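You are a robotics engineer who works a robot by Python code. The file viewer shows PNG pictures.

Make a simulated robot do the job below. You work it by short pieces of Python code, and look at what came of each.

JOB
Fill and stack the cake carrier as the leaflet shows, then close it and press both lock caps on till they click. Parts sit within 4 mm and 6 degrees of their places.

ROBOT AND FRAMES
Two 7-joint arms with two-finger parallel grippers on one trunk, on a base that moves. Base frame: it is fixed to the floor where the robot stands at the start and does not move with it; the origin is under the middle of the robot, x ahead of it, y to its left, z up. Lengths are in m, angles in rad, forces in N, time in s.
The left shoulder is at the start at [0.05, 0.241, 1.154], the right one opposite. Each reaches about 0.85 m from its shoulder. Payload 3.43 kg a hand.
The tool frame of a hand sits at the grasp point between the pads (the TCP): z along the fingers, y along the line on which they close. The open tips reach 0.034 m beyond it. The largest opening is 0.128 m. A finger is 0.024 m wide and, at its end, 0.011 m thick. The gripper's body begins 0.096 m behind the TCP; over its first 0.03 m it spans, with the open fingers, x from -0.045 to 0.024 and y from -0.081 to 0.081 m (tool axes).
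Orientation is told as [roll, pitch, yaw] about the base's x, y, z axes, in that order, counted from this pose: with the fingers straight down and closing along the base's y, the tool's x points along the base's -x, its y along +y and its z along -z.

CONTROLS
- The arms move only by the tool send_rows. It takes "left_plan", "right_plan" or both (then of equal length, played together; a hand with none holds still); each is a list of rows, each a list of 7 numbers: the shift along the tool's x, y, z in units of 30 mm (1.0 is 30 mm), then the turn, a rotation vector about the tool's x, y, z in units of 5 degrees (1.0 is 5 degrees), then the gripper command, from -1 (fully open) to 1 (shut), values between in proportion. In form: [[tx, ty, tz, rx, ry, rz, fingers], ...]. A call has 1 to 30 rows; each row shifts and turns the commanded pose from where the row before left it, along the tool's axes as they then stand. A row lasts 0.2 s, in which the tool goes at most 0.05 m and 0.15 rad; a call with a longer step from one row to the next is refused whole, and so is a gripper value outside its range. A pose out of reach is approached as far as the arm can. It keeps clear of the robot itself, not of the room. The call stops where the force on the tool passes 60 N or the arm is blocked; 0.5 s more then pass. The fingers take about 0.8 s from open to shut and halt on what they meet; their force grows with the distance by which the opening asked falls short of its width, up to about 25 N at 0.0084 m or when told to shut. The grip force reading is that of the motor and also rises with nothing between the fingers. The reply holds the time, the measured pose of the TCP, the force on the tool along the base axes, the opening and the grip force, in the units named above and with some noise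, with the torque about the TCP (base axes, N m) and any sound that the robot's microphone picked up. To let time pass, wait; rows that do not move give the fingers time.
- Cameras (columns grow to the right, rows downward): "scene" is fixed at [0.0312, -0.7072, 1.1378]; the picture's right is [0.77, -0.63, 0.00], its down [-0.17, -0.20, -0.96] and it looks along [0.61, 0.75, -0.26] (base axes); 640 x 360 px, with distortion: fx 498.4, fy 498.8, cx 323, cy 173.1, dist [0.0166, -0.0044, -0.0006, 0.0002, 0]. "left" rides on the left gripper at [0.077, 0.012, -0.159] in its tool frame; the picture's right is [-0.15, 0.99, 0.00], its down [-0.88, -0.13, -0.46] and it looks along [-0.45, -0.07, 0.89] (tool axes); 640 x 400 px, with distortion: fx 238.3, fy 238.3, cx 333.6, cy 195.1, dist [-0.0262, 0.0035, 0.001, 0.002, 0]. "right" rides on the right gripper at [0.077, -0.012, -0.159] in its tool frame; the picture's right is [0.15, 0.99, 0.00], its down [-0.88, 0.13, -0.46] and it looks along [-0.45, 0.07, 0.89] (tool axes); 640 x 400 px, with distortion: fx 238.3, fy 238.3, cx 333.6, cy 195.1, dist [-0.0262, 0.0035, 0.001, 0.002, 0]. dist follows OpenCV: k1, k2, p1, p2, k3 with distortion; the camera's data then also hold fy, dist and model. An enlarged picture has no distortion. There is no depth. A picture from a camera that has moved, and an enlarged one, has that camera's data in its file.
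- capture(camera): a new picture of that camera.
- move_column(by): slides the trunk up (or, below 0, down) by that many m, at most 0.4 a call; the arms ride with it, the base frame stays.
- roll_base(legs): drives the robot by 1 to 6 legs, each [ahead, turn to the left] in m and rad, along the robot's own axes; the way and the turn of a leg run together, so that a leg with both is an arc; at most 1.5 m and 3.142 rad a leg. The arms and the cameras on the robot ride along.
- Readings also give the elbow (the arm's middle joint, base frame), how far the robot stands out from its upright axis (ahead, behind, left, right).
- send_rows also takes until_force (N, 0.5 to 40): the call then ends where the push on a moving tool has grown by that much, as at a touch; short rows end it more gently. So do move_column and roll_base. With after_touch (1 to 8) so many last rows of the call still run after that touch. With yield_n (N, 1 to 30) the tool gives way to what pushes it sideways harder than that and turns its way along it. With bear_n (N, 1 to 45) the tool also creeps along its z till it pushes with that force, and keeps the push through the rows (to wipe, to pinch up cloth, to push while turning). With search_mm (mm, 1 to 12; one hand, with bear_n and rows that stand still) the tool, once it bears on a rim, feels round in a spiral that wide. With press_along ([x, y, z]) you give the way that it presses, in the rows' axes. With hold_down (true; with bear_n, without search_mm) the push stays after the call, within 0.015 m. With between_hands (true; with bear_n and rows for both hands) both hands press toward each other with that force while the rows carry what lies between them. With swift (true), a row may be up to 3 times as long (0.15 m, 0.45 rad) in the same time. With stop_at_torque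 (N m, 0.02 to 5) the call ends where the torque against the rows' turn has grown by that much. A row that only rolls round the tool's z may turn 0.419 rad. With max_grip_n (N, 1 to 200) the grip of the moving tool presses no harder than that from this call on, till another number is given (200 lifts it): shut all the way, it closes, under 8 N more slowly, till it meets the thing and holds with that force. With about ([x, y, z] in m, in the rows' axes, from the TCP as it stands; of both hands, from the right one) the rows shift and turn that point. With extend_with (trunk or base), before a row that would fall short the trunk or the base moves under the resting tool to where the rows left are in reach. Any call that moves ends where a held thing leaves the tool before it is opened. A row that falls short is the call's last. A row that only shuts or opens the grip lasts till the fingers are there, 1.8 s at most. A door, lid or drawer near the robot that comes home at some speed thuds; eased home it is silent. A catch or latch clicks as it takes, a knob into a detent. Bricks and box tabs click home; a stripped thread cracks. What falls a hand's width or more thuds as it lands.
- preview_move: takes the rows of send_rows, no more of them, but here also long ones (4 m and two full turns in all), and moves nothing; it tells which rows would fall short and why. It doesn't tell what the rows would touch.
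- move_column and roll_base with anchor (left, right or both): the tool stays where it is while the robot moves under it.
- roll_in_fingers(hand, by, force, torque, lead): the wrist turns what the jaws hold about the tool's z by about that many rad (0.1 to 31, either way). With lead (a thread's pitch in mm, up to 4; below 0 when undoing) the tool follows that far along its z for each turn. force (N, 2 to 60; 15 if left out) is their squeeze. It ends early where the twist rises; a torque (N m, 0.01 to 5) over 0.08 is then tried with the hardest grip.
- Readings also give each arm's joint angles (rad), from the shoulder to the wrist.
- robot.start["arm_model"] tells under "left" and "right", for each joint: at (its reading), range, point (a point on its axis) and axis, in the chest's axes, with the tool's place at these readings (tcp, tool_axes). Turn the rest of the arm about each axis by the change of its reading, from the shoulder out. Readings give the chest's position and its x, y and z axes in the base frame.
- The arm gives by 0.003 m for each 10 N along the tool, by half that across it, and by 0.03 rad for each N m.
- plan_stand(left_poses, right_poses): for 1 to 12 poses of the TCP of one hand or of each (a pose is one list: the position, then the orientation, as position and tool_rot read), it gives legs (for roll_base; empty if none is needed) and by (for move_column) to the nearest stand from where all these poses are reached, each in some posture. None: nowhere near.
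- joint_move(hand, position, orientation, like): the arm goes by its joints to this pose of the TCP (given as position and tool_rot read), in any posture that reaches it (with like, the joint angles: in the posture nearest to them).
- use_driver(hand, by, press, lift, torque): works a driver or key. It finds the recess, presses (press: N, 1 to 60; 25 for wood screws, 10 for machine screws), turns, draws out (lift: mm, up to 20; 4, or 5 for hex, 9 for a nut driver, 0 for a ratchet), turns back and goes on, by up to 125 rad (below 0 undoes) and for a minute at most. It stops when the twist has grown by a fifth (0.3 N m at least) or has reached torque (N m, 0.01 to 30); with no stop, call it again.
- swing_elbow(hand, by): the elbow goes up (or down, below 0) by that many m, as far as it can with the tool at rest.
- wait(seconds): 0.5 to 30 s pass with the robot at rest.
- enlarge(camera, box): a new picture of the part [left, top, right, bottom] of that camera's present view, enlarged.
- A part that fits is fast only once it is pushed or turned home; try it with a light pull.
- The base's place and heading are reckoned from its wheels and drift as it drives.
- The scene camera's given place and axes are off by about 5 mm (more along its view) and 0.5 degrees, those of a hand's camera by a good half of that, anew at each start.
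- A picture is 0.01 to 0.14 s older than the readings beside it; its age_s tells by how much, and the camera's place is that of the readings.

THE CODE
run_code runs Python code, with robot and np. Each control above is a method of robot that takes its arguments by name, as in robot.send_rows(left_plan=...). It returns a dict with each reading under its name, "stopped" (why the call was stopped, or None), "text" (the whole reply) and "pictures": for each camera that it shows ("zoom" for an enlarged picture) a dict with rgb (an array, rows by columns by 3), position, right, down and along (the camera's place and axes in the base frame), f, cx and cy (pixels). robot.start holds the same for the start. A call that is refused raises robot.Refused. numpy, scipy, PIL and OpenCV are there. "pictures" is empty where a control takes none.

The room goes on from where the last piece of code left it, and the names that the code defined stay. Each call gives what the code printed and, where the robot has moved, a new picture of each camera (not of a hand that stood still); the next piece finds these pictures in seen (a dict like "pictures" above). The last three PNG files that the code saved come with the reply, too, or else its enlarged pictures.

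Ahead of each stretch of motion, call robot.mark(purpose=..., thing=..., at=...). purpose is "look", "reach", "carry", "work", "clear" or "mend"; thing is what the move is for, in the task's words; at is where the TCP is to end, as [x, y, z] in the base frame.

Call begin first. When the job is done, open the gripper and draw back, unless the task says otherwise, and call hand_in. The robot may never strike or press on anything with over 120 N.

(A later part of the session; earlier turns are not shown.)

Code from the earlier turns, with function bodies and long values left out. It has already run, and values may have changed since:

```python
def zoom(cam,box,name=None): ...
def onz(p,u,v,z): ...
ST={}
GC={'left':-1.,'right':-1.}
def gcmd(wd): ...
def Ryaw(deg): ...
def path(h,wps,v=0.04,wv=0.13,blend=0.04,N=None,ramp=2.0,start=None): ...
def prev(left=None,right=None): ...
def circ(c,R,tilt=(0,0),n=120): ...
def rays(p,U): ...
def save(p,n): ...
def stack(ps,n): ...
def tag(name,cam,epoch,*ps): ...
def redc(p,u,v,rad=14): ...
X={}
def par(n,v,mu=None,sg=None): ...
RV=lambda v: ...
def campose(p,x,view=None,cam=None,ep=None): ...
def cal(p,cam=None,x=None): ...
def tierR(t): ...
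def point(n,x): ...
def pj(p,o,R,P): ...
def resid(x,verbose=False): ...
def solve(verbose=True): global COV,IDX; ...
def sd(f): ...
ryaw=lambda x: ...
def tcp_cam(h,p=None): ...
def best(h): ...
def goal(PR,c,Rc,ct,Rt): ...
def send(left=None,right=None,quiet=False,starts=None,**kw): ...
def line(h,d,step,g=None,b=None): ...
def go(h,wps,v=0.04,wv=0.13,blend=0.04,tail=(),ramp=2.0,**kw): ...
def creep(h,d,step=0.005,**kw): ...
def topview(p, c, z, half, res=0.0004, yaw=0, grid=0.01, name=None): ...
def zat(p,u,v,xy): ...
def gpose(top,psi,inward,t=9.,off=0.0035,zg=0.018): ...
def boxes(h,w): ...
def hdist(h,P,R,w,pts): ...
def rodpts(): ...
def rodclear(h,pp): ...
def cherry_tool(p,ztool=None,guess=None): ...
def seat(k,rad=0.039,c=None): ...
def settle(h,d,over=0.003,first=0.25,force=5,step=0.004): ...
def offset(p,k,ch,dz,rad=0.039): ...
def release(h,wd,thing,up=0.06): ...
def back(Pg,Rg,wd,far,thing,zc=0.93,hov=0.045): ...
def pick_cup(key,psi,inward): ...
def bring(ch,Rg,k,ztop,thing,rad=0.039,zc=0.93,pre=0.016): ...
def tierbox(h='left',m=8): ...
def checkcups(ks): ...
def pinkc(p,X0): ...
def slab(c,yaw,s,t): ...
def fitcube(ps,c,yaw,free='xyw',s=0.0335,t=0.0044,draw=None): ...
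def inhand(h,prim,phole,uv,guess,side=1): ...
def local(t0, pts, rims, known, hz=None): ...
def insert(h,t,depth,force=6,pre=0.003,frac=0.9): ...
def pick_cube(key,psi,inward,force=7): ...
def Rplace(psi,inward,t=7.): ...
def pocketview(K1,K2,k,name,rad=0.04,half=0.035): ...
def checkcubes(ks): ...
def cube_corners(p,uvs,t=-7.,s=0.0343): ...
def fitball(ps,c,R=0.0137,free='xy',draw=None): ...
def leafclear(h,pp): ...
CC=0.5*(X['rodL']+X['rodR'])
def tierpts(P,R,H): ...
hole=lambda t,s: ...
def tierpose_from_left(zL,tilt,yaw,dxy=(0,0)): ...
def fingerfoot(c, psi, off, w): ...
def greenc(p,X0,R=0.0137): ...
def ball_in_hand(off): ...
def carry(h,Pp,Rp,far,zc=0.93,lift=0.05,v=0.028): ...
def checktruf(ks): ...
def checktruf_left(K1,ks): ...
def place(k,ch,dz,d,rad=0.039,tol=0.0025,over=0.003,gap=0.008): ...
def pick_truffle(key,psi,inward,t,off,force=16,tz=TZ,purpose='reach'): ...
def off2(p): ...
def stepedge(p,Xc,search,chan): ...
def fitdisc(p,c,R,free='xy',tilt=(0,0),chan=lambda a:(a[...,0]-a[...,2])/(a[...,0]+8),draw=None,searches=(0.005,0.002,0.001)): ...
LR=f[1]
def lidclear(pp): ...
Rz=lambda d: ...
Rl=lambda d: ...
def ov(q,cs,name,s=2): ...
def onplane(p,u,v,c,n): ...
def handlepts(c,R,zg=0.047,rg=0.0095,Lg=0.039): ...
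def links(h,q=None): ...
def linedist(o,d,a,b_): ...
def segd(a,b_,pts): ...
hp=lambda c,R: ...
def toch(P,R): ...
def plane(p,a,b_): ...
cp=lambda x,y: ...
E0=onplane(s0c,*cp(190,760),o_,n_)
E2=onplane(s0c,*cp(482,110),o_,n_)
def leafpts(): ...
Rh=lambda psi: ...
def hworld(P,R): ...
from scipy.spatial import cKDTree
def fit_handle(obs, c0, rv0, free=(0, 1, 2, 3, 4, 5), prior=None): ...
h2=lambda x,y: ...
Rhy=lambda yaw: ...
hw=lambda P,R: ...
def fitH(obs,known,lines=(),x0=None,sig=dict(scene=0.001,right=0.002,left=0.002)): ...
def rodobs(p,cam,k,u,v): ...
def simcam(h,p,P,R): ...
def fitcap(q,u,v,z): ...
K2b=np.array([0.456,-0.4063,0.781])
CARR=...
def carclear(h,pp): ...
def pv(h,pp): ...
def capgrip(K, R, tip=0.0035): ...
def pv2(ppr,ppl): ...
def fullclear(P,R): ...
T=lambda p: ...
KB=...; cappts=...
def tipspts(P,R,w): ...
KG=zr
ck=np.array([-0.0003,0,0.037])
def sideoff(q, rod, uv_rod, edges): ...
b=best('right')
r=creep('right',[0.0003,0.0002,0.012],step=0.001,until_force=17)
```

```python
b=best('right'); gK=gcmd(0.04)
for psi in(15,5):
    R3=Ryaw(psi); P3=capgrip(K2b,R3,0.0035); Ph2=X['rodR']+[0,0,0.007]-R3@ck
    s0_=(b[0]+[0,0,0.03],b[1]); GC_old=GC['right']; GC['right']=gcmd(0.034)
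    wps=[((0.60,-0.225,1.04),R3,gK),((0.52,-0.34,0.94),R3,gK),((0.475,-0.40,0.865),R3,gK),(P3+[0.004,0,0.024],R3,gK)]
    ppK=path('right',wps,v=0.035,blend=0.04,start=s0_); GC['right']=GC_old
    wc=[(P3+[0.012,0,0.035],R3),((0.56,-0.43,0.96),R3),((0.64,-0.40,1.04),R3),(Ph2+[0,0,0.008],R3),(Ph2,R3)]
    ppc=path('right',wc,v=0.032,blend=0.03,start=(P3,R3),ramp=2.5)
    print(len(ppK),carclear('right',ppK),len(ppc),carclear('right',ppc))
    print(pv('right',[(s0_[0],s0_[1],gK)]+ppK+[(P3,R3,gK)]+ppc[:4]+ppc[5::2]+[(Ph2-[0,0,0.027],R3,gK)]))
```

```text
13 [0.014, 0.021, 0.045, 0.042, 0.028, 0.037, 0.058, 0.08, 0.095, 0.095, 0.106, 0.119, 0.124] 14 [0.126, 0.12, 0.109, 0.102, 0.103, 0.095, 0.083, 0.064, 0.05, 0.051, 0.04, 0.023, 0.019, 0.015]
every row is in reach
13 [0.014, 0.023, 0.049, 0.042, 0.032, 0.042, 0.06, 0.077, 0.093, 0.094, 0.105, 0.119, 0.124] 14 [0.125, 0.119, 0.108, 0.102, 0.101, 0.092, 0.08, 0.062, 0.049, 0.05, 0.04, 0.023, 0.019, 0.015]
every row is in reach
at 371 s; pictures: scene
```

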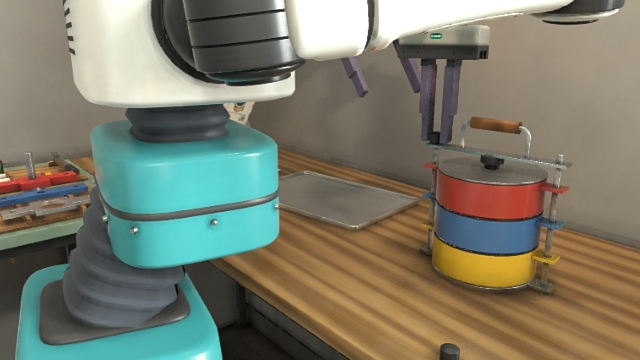

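```python
b=best('right'); g1=gcmd(0.032); robot.mark(purpose='clear',thing='lock cap',at=list(map(float,b[0]+[0,0,0.03])))
p0=b[0]-[0,0,0.0043]; GC['right']=g1
pp=[(b[0]-[0,0,0.0025],b[1],1.0),(p0,b[1],1.0),(p0,b[1],g1),(p0,b[1],g1)]+path('right',[(p0+[-0.002,0.001,0.034],b[1])],start=(p0,b[1]),v=0.02,ramp=1.5)
r=send(right=pp,starts={'right':b}); print(r.get('heard'))
sA=zoom('scene',[412,118,462,158],'o1.png')
if not r['stopped']:
    R3=Ryaw(15); P3=capgrip(K2b,R3,0.0035); b=best('right')
    robot.mark(purpose='reach',thing='lock cap',at=list(map(float,P3)))
    wps=[((0.60,-0.222,1.04),R3,gK),((0.52,-0.34,0.94),R3,gK),((0.475,-0.40,0.865),R3,gK),(P3+[0.004,0,0.024],R3,gK)]
    ppK=path('right',wps,v=0.035,blend=0.04,start=b); print(carclear('right',ppK))
    r=send(right=ppK,starts={'right':b})
    zr=zoom('right',KB); qr=cal(zr,'right'); Pc,Rc=tcp_cam('right',zr); ov(qr,[(cappts(K2b),(0,255,0))],'o2.png')
    zs=zoom('scene',[395,298,505,360]); ov(cal(zs,'scene'),[(tipspts(*best('right'),0.04),(255,0,0)),(cappts(K2b),(0,255,0))],'o3.png')
```

```text
t 373.6 stopped: None
  right [0.6695, -0.2002, 1.0421] [ 0.06 -0.34 14.73] F [0.0, 0.1, 0.6] M [0.0, 0.03, 0.01] w 0.0321 0.0 q [1.752, 0.22, -1.408, 1.51, -1.407, 1.777, -2.265]
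   ["right joints allow a turn about the tool's z of: [5.934, -0.698]"]
None
[0.016, 0.024, 0.047, 0.041, 0.028, 0.038, 0.059, 0.08, 0.095, 0.095, 0.106, 0.119, 0.124]
t 376.6 stopped: None
  right [0.4596, -0.4042, 0.8411] [ 0.23  0.   15.24] F [0.0, -0.3, 0.0] M [0.04, 0.0, -0.02] w 0.0402 0.0 q [1.372, 1.229, -1.717, 2.473, -1.874, 1.415, -2.327]
   ["right joints allow a turn about the tool's z of: [5.236, -0.698]"]
at 377 s; pictures: scene, right, o1.png, o2.png, o3.png
```

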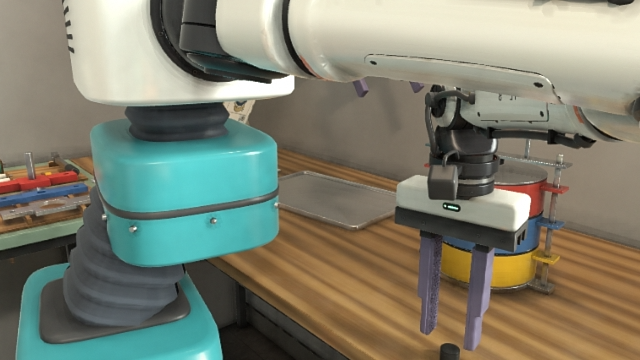

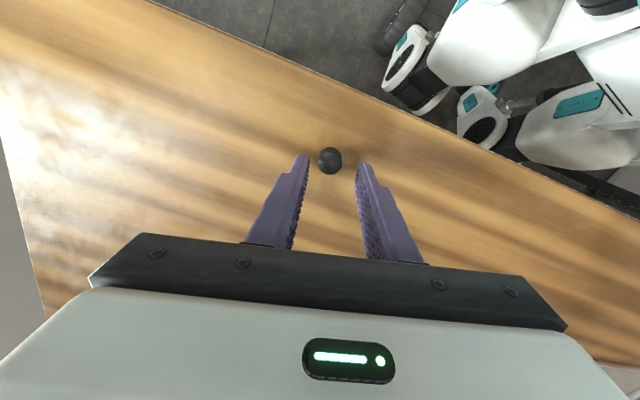

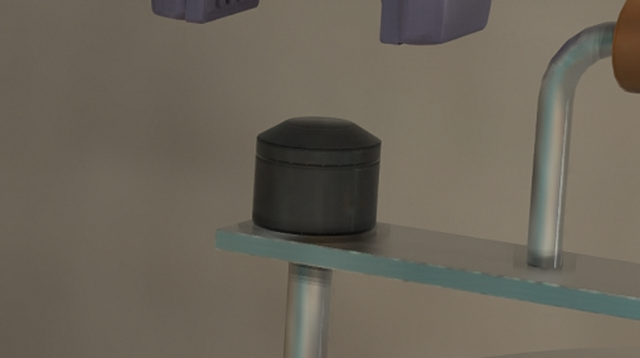

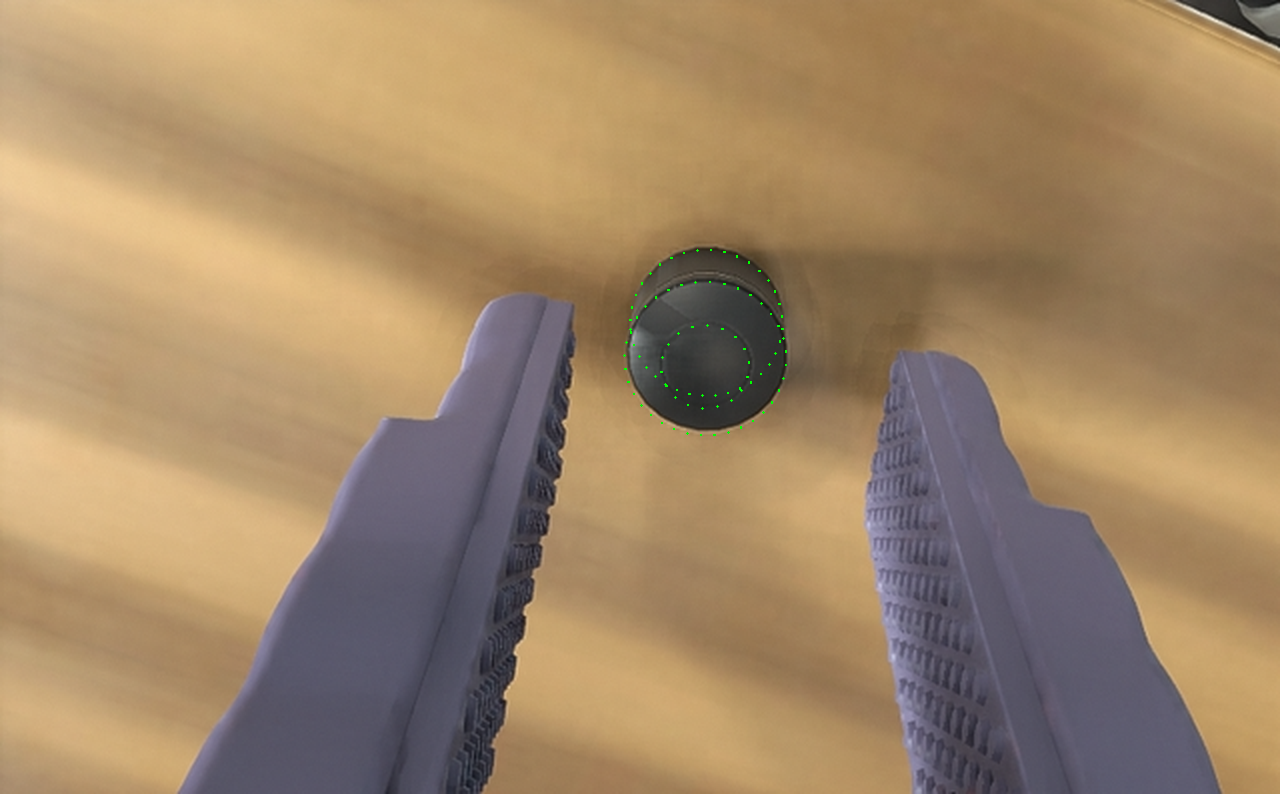

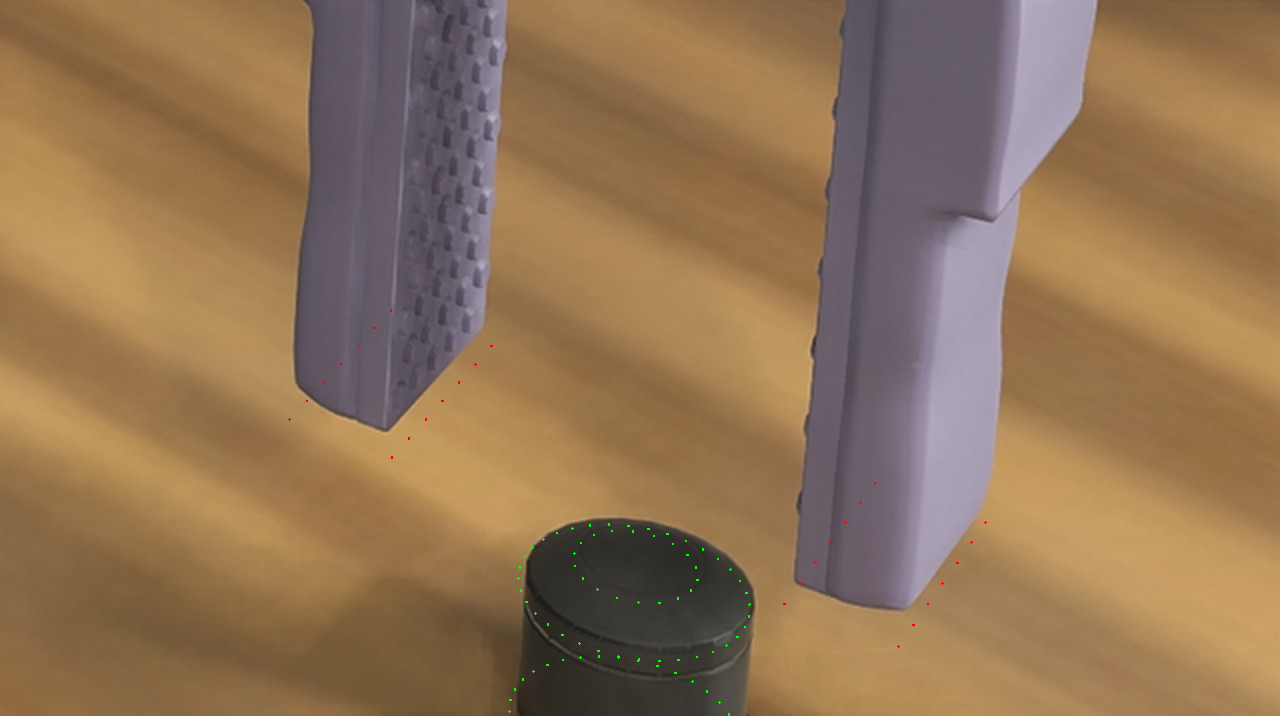

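```python
k=onz(qr,*h2(707,355),0.781+0.0152); rel=Rc.T@(k-Pc); print(rel)
b=best('right'); d=b[1]@np.array([rel[0]+0.0005,rel[1],0]); d[2]=-0.024
r=send(right=path('right',[(b[0]+[d[0],d[1],-0.012],R3,gcmd(0.036)),(b[0]+d,R3,gcmd(0.032))],v=0.012,blend=0.008,start=b,ramp=1.5),starts={'right':b})
zr=zoom('right',KB); qr=cal(zr,'right'); zs=zoom('scene',[415,321,485,360]); qs=cal(zs,'scene'); Pc,Rc=tcp_cam('right',zr)
ov(qr,[(cappts(K2b),(0,255,0)),(tipspts(Pc,Rc,0.032),(255,0,0))],'o1.png'); save(zs,'o2.png')
```

```text
[ 0.0034 -0.0032  0.0443]
t 377.8 stopped: None
  right [0.458, -0.4096, 0.8169] [ 0.23  0.06 15.01] F [0.0, 0.4, -0.4] M [0.0, -0.01, 0.01] w 0.0317 0.0 q [1.312, 1.236, -1.754, 2.442, -1.957, 1.365, -2.34]
   ["right joints allow a turn about the tool's z of: [5.411, -0.698]"]
at 378 s; pictures: scene, right, o1.png, o2.png
```

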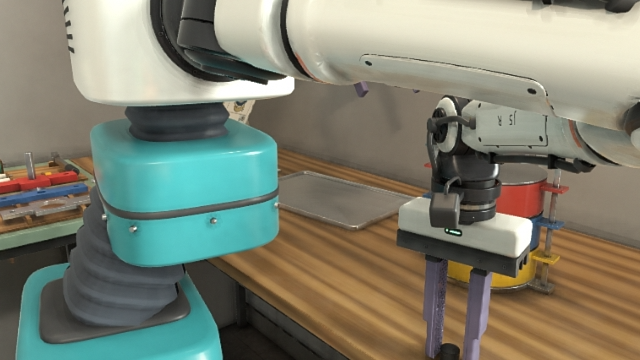

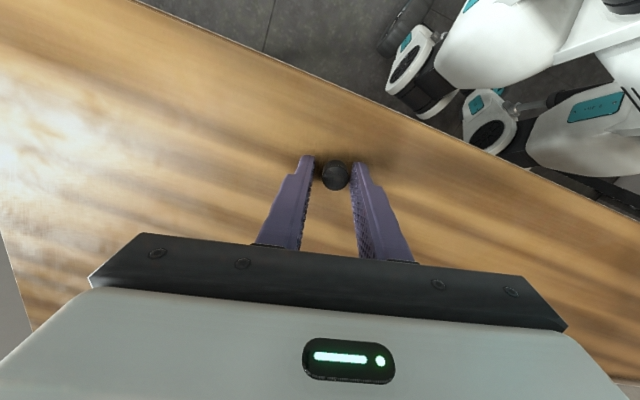

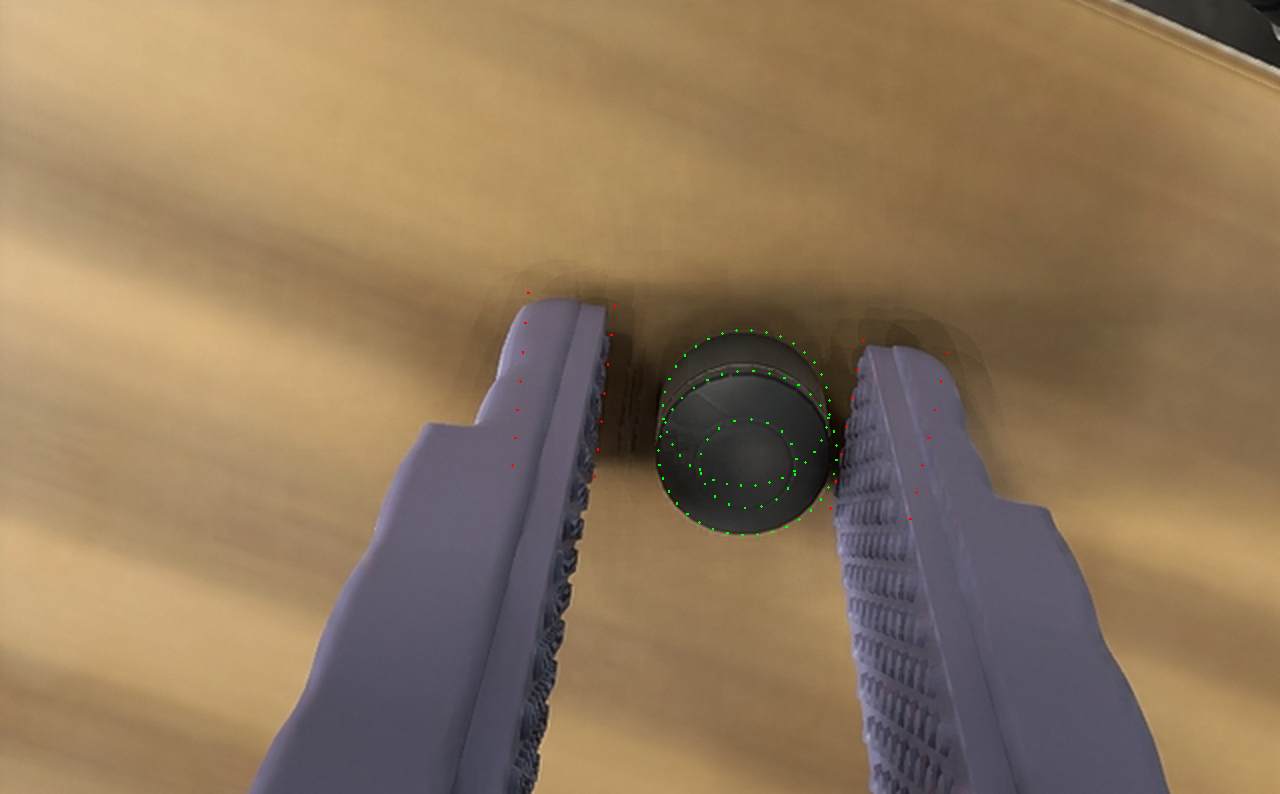

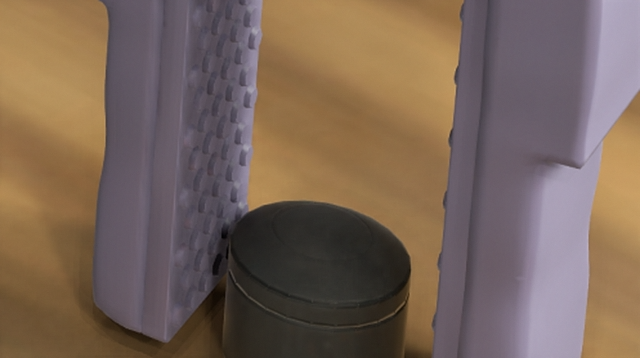

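```python
k=onz(qr,*h2(744,454),0.781+0.0152); rel=Rc.T@(k-Pc); print(rel)
b=best('right'); d=b[1]@np.array([0,rel[1]*0.85,0]); d[2]=0.0
r=send(right=[(b[0]+d,R3,gcmd(0.030)),(b[0]+d,R3,1.0)],starts={'right':b},max_grip_n=200)
KG2=zoom('right',KB); stack([KG,KG2],'o1.png'); zs=zoom('scene',[415,321,485,360],'o2.png')
```

```text
[-0.0002  0.0023  0.0203]
t 378.9 stopped: None
  right [0.4576, -0.4076, 0.8185] [-0.17 -0.34 15.01] F [-0.3, 0.1, 0.2] M [0.01, 0.03, -0.03] w 0.0208 24.9 q [1.311, 1.232, -1.754, 2.452, -1.967, 1.372, -2.325]
   ["right joints allow a turn about the tool's z of: [5.411, -0.698]"]
o1.png [397, 397]
at 379 s; pictures: scene, right, o1.png, o2.png
```

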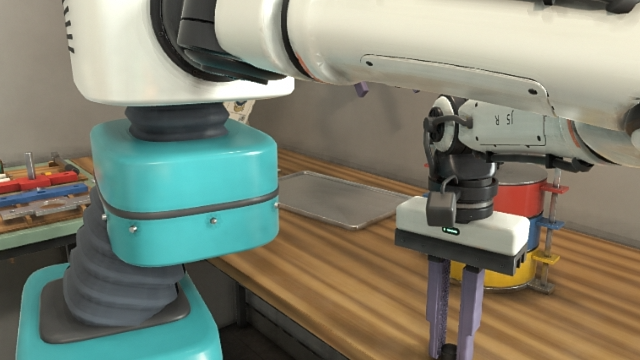

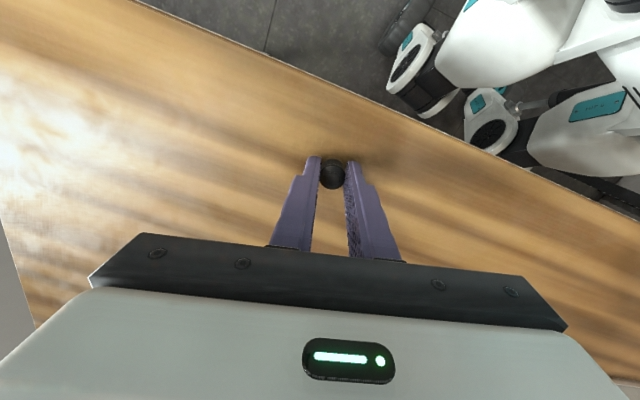

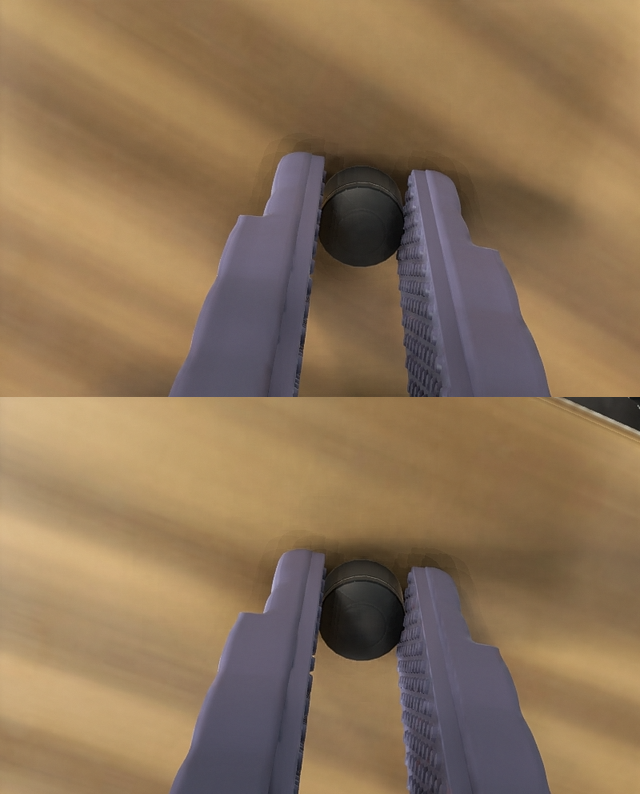

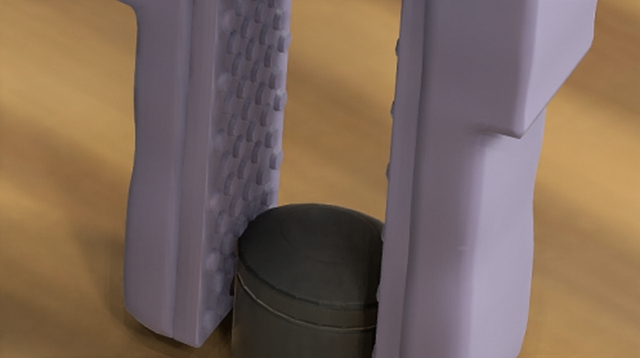

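```python
b=best('right'); ck2=np.array([-0.0003,0,0.0375]); Ph2=X['rodR']+[0,0,0.007]-R3@ck2
wc=[(b[0]+[0.012,0,0.035],R3),((0.56,-0.43,0.96),R3),((0.64,-0.40,1.04),R3),(Ph2+[0,0,0.008],R3),(Ph2,R3)]
ppc=path('right',wc,v=0.032,blend=0.03,start=b,ramp=2.5); print(len(ppc),carclear('right',ppc))
print('cap-carrier',[float(round(cKDTree(CARR).query(cappts(p+R@ck2))[0].min(),3)) for p,R,g in ppc])
rp=prev(right=ppc)
if 'every row' in rp['text']:
    robot.mark(purpose='carry',thing='lock cap',at=list(map(float,Ph2-[0,0,0.018])))
    r=send(right=ppc,starts={'right':b})
    zr=zoom('right',KB); stack([KG2,zr],'o1.png'); sB=zoom('scene',[535,132,585,172],'o2.png'); zl=zoom('left',[322,210,368,242],'o3.png')
```

```text
14 [0.126, 0.12, 0.109, 0.102, 0.103, 0.095, 0.083, 0.064, 0.05, 0.051, 0.04, 0.023, 0.02, 0.015]
cap-carrier [0.164, 0.158, 0.145, 0.131, 0.118, 0.106, 0.093, 0.075, 0.059, 0.056, 0.039, 0.018, 0.016, 0.013]
14 rows: every row is in reach
t 382.1 stopped: None
  right [0.703, -0.3904, 1.0267] [-0.23  0.4  15.01] F [-0.5, -0.1, -0.8] M [0.02, -0.03, 0.02] w 0.0208 24.6 q [1.745, 0.614, -1.489, 1.485, -1.442, 1.772, -2.705]
   ["right joints allow a turn about the tool's z of: [5.76, -0.175]"]
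o1.png [397, 397]
at 382 s; pictures: scene, right, o1.png, o2.png, o3.png
```

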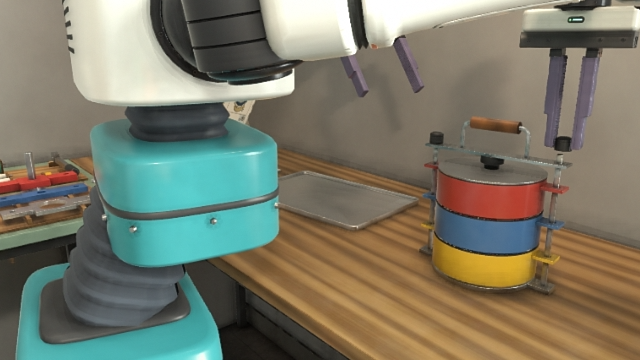

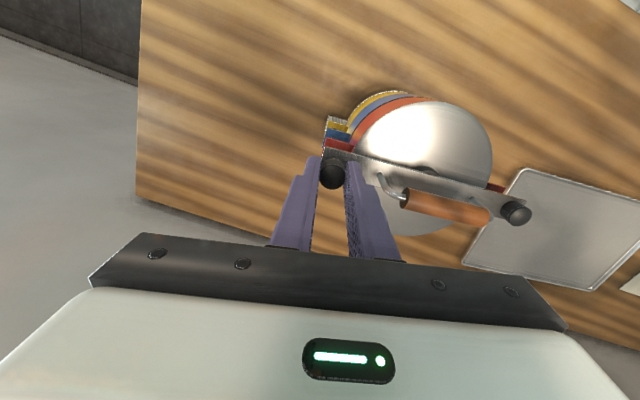

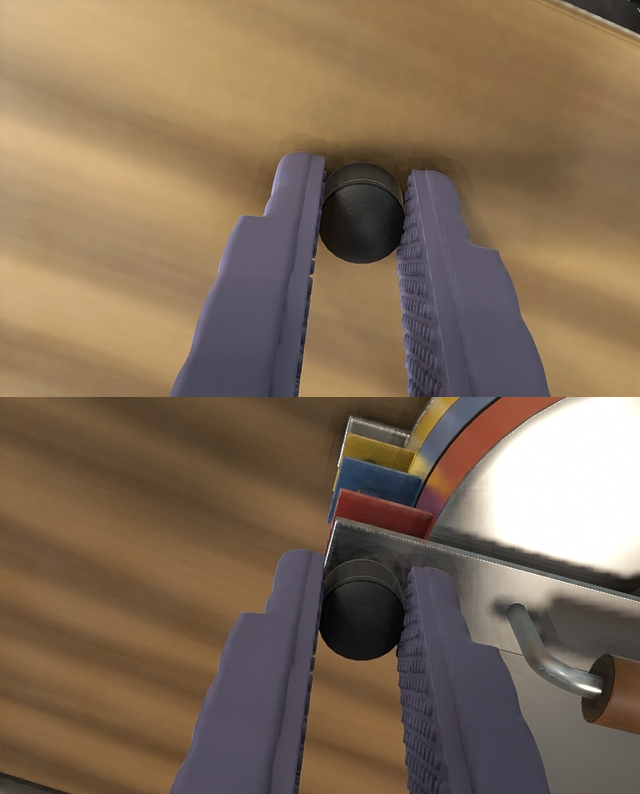

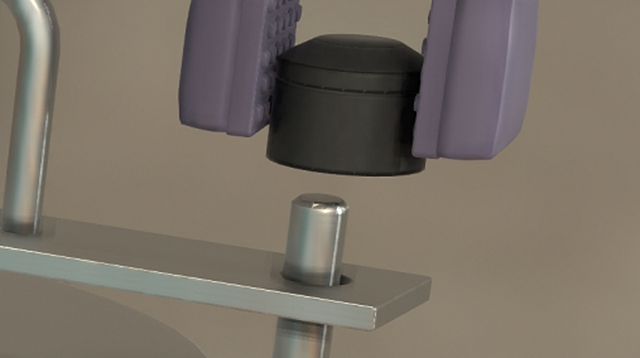

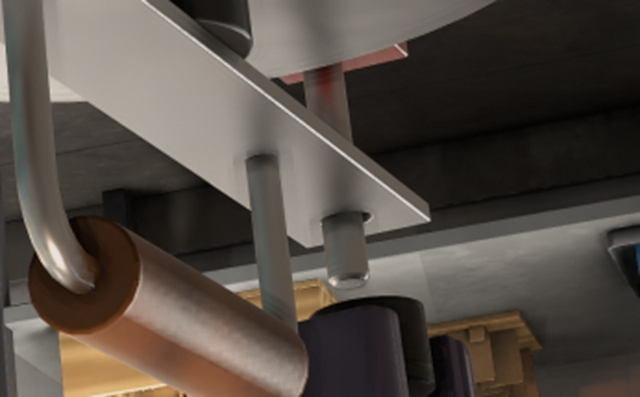

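```python
n1,a1=sideoff(cal(sB,'scene'),X['rodR'],(318.5,215),[(267,152,-1),(425,168,1)])
n2,a2=sideoff(cal(zl,'left'),X['rodR'],(348,268),[(425,315,1)])
off=np.linalg.solve(np.array([n1,n2]),[a1,a2]); print(n1,a1,n2,a2,off)
Pc,Rc=tcp_cam('right',zr); print('by hand cam',Pc+Rc@ck2-X['rodR'])
if np.linalg.norm(off)<0.006:
    b=best('right'); d=np.r_[-0.85*off,-0.0025]
    r=send(right=[(b[0]+d*0.6,R3,1.0),(b[0]+d,R3,1.0)],starts={'right':b})
    sB=zoom('scene',[535,132,585,172],'o2.png'); zl=zoom('left',[322,210,368,242],'o3.png')
```

```text
[ 0.4258 -0.9048] 0.0026838886103168753 [ 0.9869 -0.1611] 0.0022097162859348856 [ 0.0019 -0.0021]
by hand cam [ 0.0005 -0.0009  0.0064]
t 382.8 stopped: None
  right [0.7009, -0.3874, 1.0226] [ 0.11 -0.06 14.95] F [-0.2, 0.4, -0.3] M [0.01, -0.01, -0.04] w 0.0208 25.1 q [1.738, 0.625, -1.487, 1.506, -1.445, 1.758, -2.693]
   ["right joints allow a turn about the tool's z of: [5.76, -0.175]"]
at 383 s; pictures: scene, right, o2.png, o3.png
```

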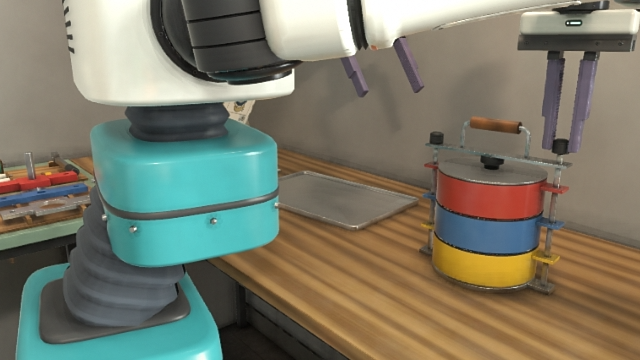

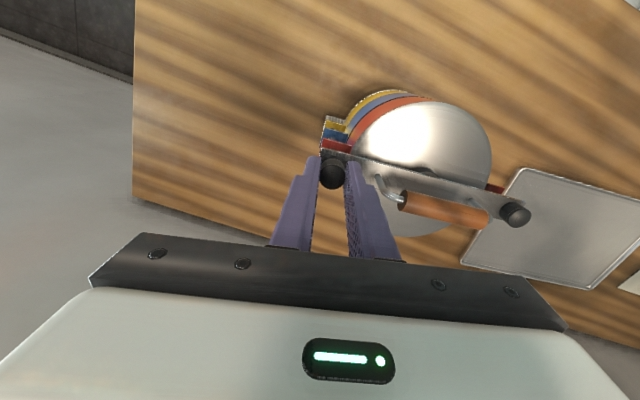

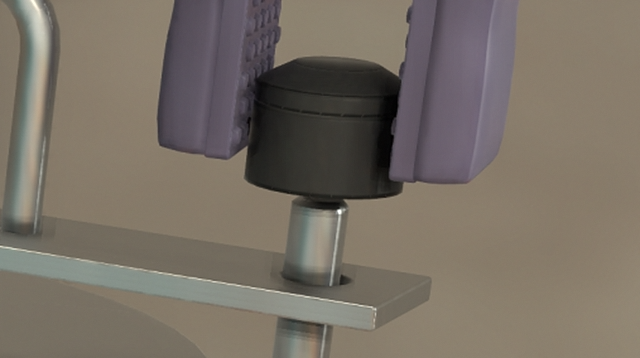

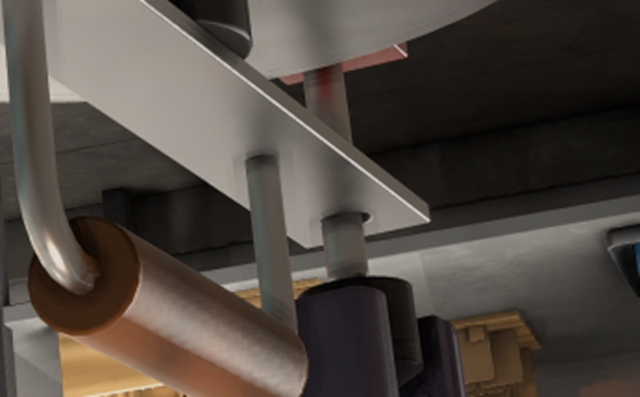

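```python
n1,a1=sideoff(cal(sB,'scene'),X['rodR'],(318.5,215),[(245,174,-1),(402,190,1)])
n2,a2=sideoff(cal(zl,'left'),X['rodR'],(347.5,268),[(413,295,1)])
off=np.linalg.solve(np.array([n1,n2]),[a1,a2]); print(off)
r=settle('right',[-0.6*off[0],-0.6*off[1],-0.0145],over=0.0015,first=0.12,force=5,step=0.003); print(r.get('heard'))
sB=zoom('scene',[535,132,585,172],'o2.png'); zl=zoom('left',[322,210,368,242],'o3.png')
```

```text
[0.0006 0.0003]
t 384.9 stopped: stopped in row 6 (right hand): the force on the tool changed by as much as was asked; the commanded pose now lies on the row's line, as far along as the tool got
  right [0.6981, -0.3874, 1.0121] [ 0.11 -0.06 14.95] F [-0.7, -1.0, 0.4] M [-0.02, -0.01, -0.03] w 0.0208 25.2 q [1.716, 0.634, -1.494, 1.524, -1.459, 1.737, -2.69]
   ["right joints allow a turn about the tool's z of: [5.76, -0.175]", "stopped in row 6 (right hand): the force on the tool changed by as much as was asked; the commanded pose now lies on the row's line, as far along as the tool got"]
moved [-0.0018 -0.0003 -0.0111] asked [-0.0004 -0.0002 -0.0145]
None
at 385 s; pictures: scene, right, o2.png, o3.png
```

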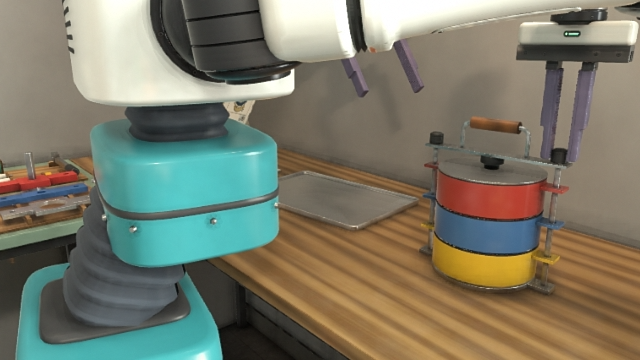

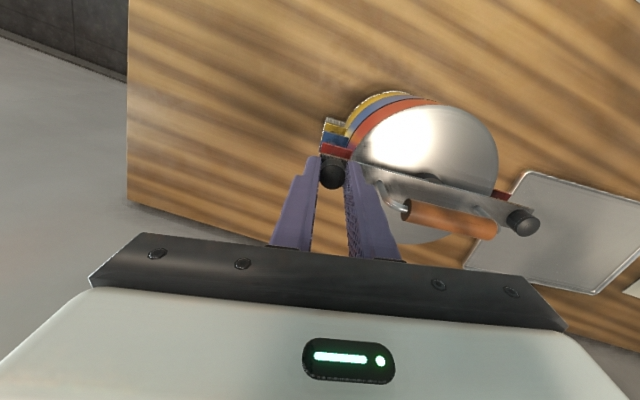

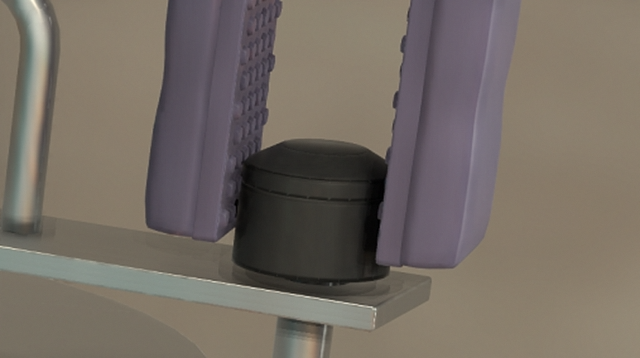

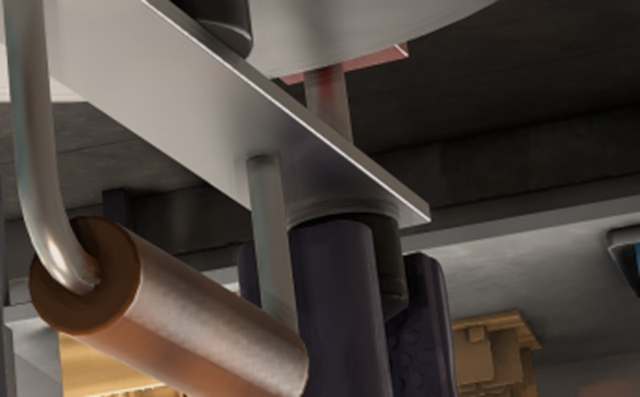

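```python
b=best('right'); robot.mark(purpose='work',thing='lock cap',at=list(map(float,b[0]-[0,0,0.002])))
r=creep('right',[0.0005,0,-0.0095],step=0.0016,until_force=20); print('moved',best('right')[0]-b[0],r.get('heard'))
sB=zoom('scene',[535,132,585,172],'o2.png'); zl=zoom('left',[322,210,368,242],'o3.png')
```

```text
t 386.6 stopped: None
  right [0.6992, -0.3877, 1.0094] [-0.17 -0.57 15.01] F [-2.0, -1.5, 14.9] M [-0.09, 0.06, -0.01] w 0.0209 24.7 q [1.71, 0.635, -1.494, 1.527, -1.468, 1.728, -2.688]
   ["right joints allow a turn about the tool's z of: [5.76, -0.175]", 'heard: snap']
moved [ 0.0014  0.0006 -0.003 ] snap
at 387 s; pictures: scene, o2.png, o3.png
```

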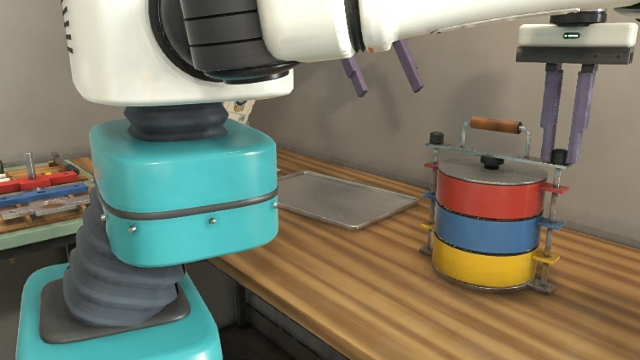

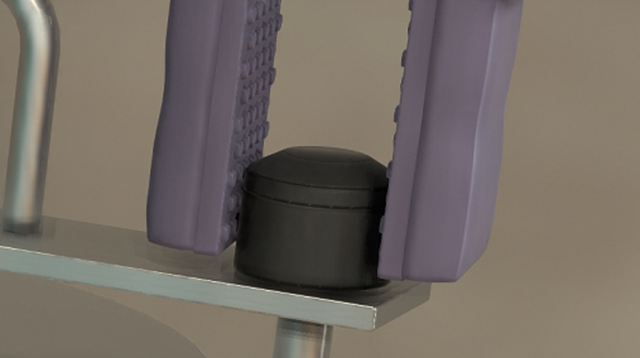

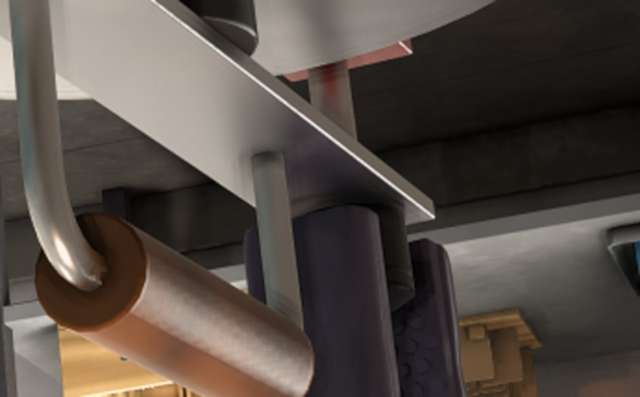

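```python
b=best('right'); robot.mark(purpose='work',thing='lock cap',at=list(map(float,b[0]+[0,0,0.001])))
r=creep('right',[0,0,0.0097],step=0.0017); print('moved',best('right')[0]-b[0],r.get('heard'))
sB=zoom('scene',[535,132,585,172],'o2.png')
```

```text
t 387.9 stopped: None
  right [0.6993, -0.3877, 1.0094] [ 0.   -0.17 14.95] F [2.8, -0.7, -1.8] M [-0.01, -0.12, 0.02] w 0.0206 25.7 q [1.712, 0.635, -1.492, 1.529, -1.464, 1.731, -2.686]
   ["right joints allow a turn about the tool's z of: [5.76, -0.175]"]
moved [-0.0004 -0.0009 -0.0003] None
at 388 s; pictures: scene, o2.png
```

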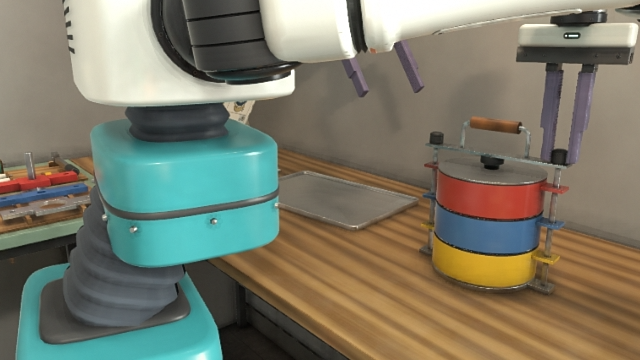

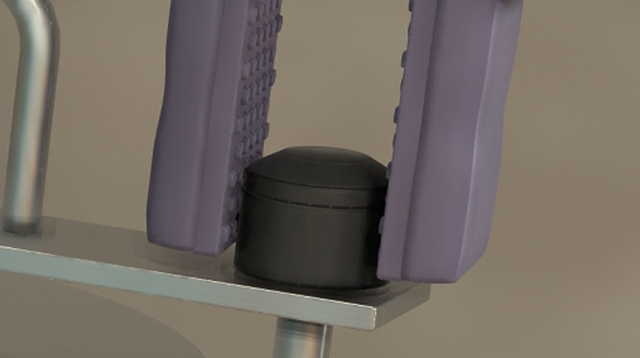

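```python
b=best('right')
r=send(right=[(b[0]+[0.0004,0,0.0017],b[1],1.0)]*3,starts={'right':b}); print('moved',best('right')[0]-b[0],r.get('heard'))
sB=zoom('scene',[535,132,585,172],'o2.png')
```

```text
t 388.6 stopped: None
  right [0.6994, -0.3878, 1.0094] [ 0.23  0.   14.95] F [0.49, 0.21, -6.75] M [0.01, -0.04, -0.03] w 0.0206 24.9 q [1.71, 0.634, -1.492, 1.524, -1.463, 1.735, -2.688]
   ["right joints allow a turn about the tool's z of: [5.76, -0.175]"]
moved [-0.0001 -0.0002  0.0009] None
at 389 s; pictures: scene, o2.png
```

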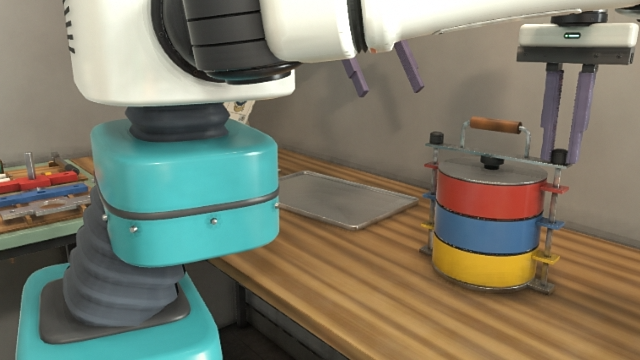

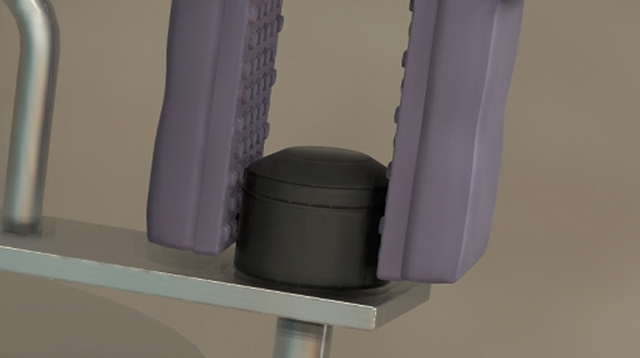

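```python
b=best('right'); g1=gcmd(0.032); PF=np.array([0.565,-0.46,1.065]); RF=Ryaw(-15)
p0=b[0]-[0,0,0.0025]; GC['right']=g1
pp=[(p0,b[1],1.0),(p0,b[1],g1),(p0,b[1],g1)]+path('right',[(p0+[-0.002,-0.002,0.045],b[1],g1),(PF,RF,-1)],start=(p0,b[1]),v=0.03,blend=0.02,ramp=2)
print(carclear('right',pp)); rp=prev(right=pp)
if 'every row' in rp['text']:
    robot.mark(purpose='clear',thing='lock cap',at=list(map(float,PF)))
    r=send(right=pp,starts={'right':b}); print(r.get('heard'))
    zs=zoom('scene',[410,110,590,200],'o1.png'); zs2=zoom('scene',[390,175,600,300],'o2.png'); zl=zoom('left',[250,100,420,250],'o3.png')
```

```text
[0.003, 0.003, 0.003, 0.01, 0.016, 0.021, 0.037, 0.056, 0.074, 0.091, 0.098, 0.1]
12 rows: every row is in reach
t 391.6 stopped: None
  right [0.5646, -0.4596, 1.0659] [  0.17   0.   -15.36] F [1.3, 0.9, 0.2] M [0.0, -0.04, -0.02] w 0.1282 0.1 q [1.861, 1.077, -1.426, 1.97, -1.276, 1.876, -2.114]
   ["right joints allow a turn about the tool's z of: [5.236, -0.873]"]
None
at 392 s; pictures: scene, right, o1.png, o2.png, o3.png
```

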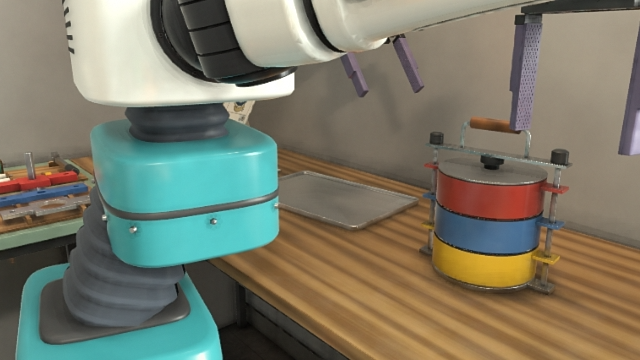

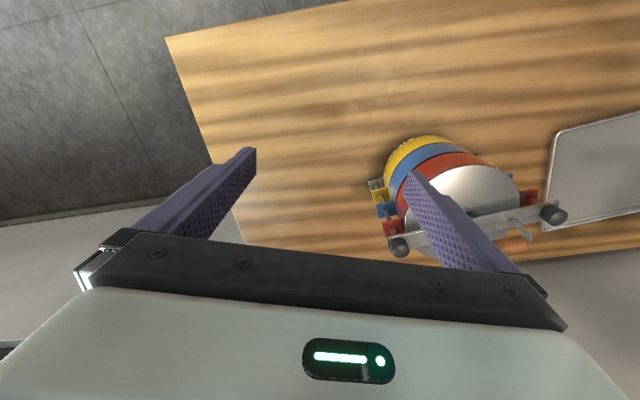

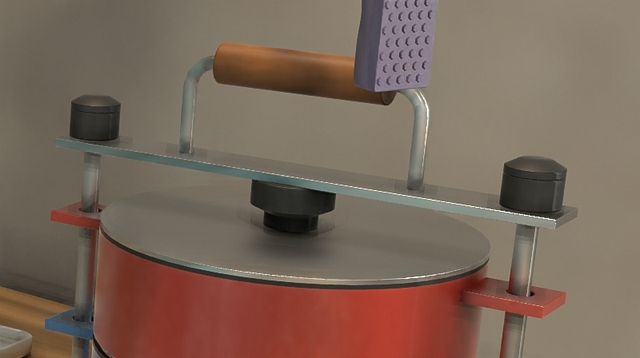

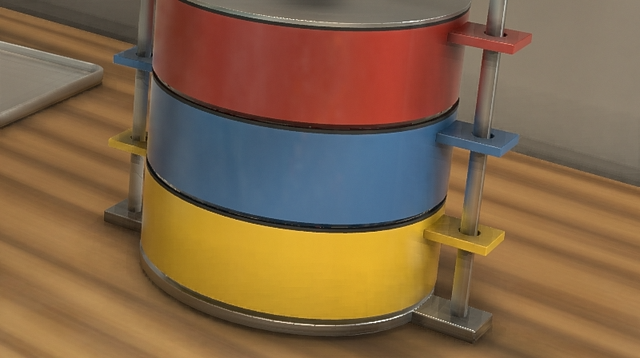

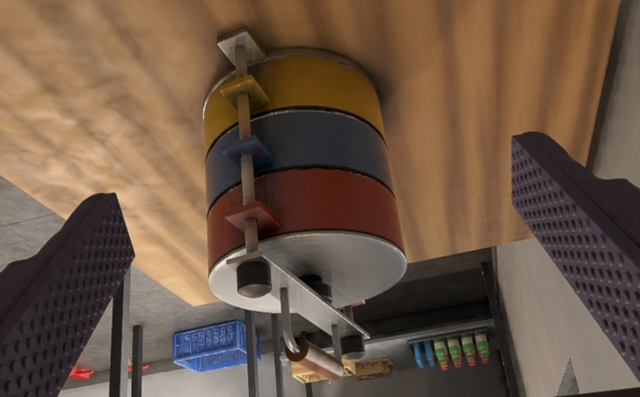

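```python
qs=cal(zs,'scene')
ov(qs,[(circ(np.r_[CC[:2],0.9458],LR),(255,0,255)),(cappts(X['rodL']-[0,0,0.012]),(0,255,0)),(cappts(X['rodR']-[0,0,0.012]),(0,255,0))],'o1.png')
zf=zoom('scene',[215,80,355,175]); ov(cal(zf,'scene'),[(np.array([E0+(E2-E0)*s for s in np.linspace(0,1,60)]),(255,0,255))],'o2.png')
```

```text
at 392 s; pictures: o1.png, o2.png
```

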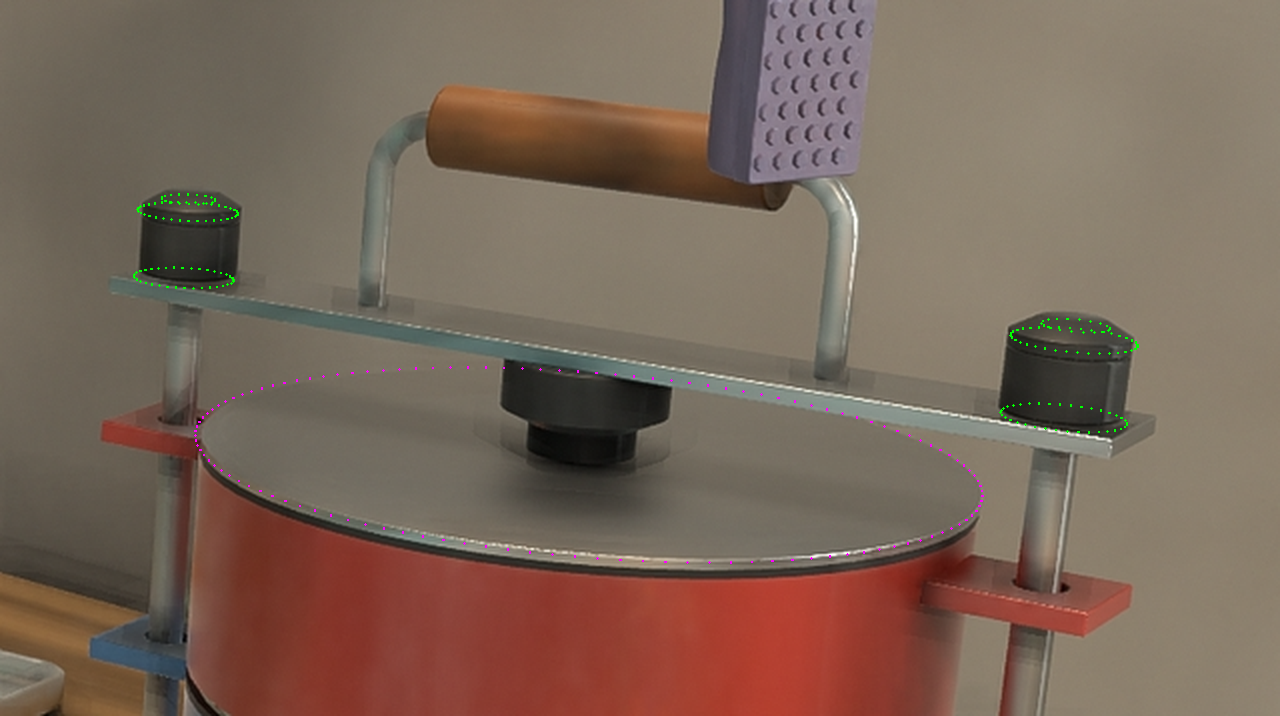

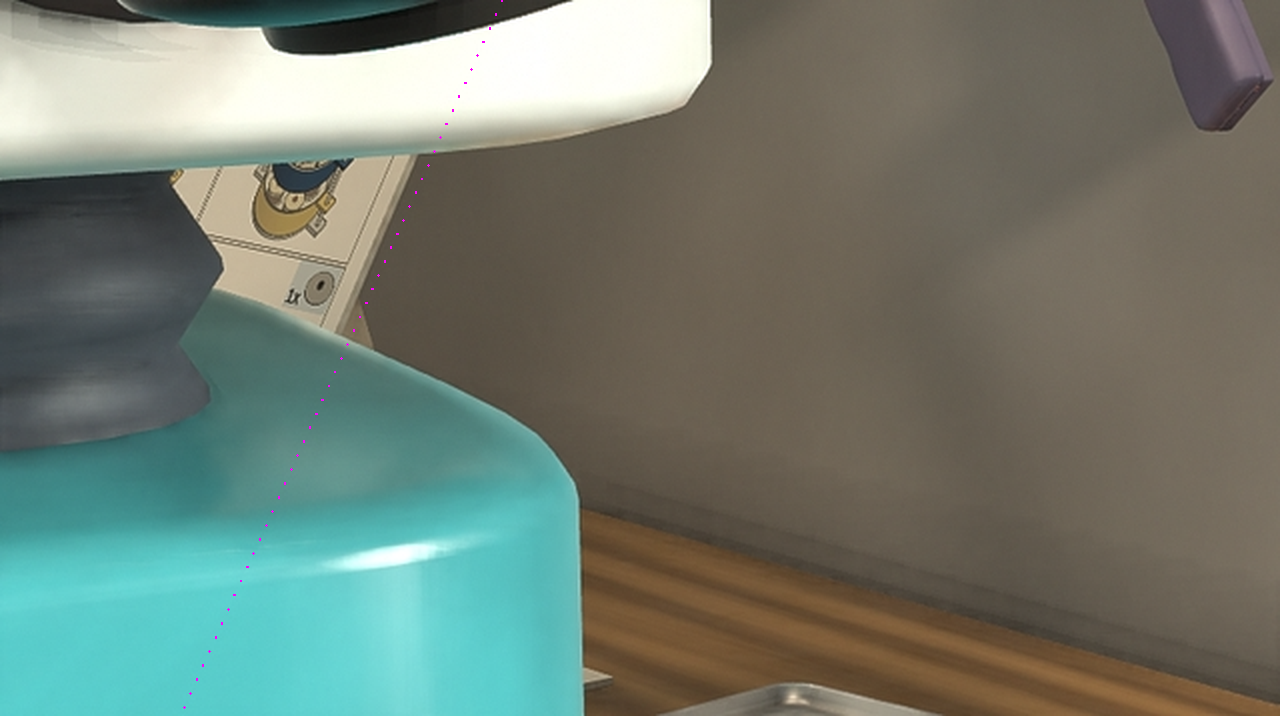

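Request:
hand_in()

```text
Handed in.
```

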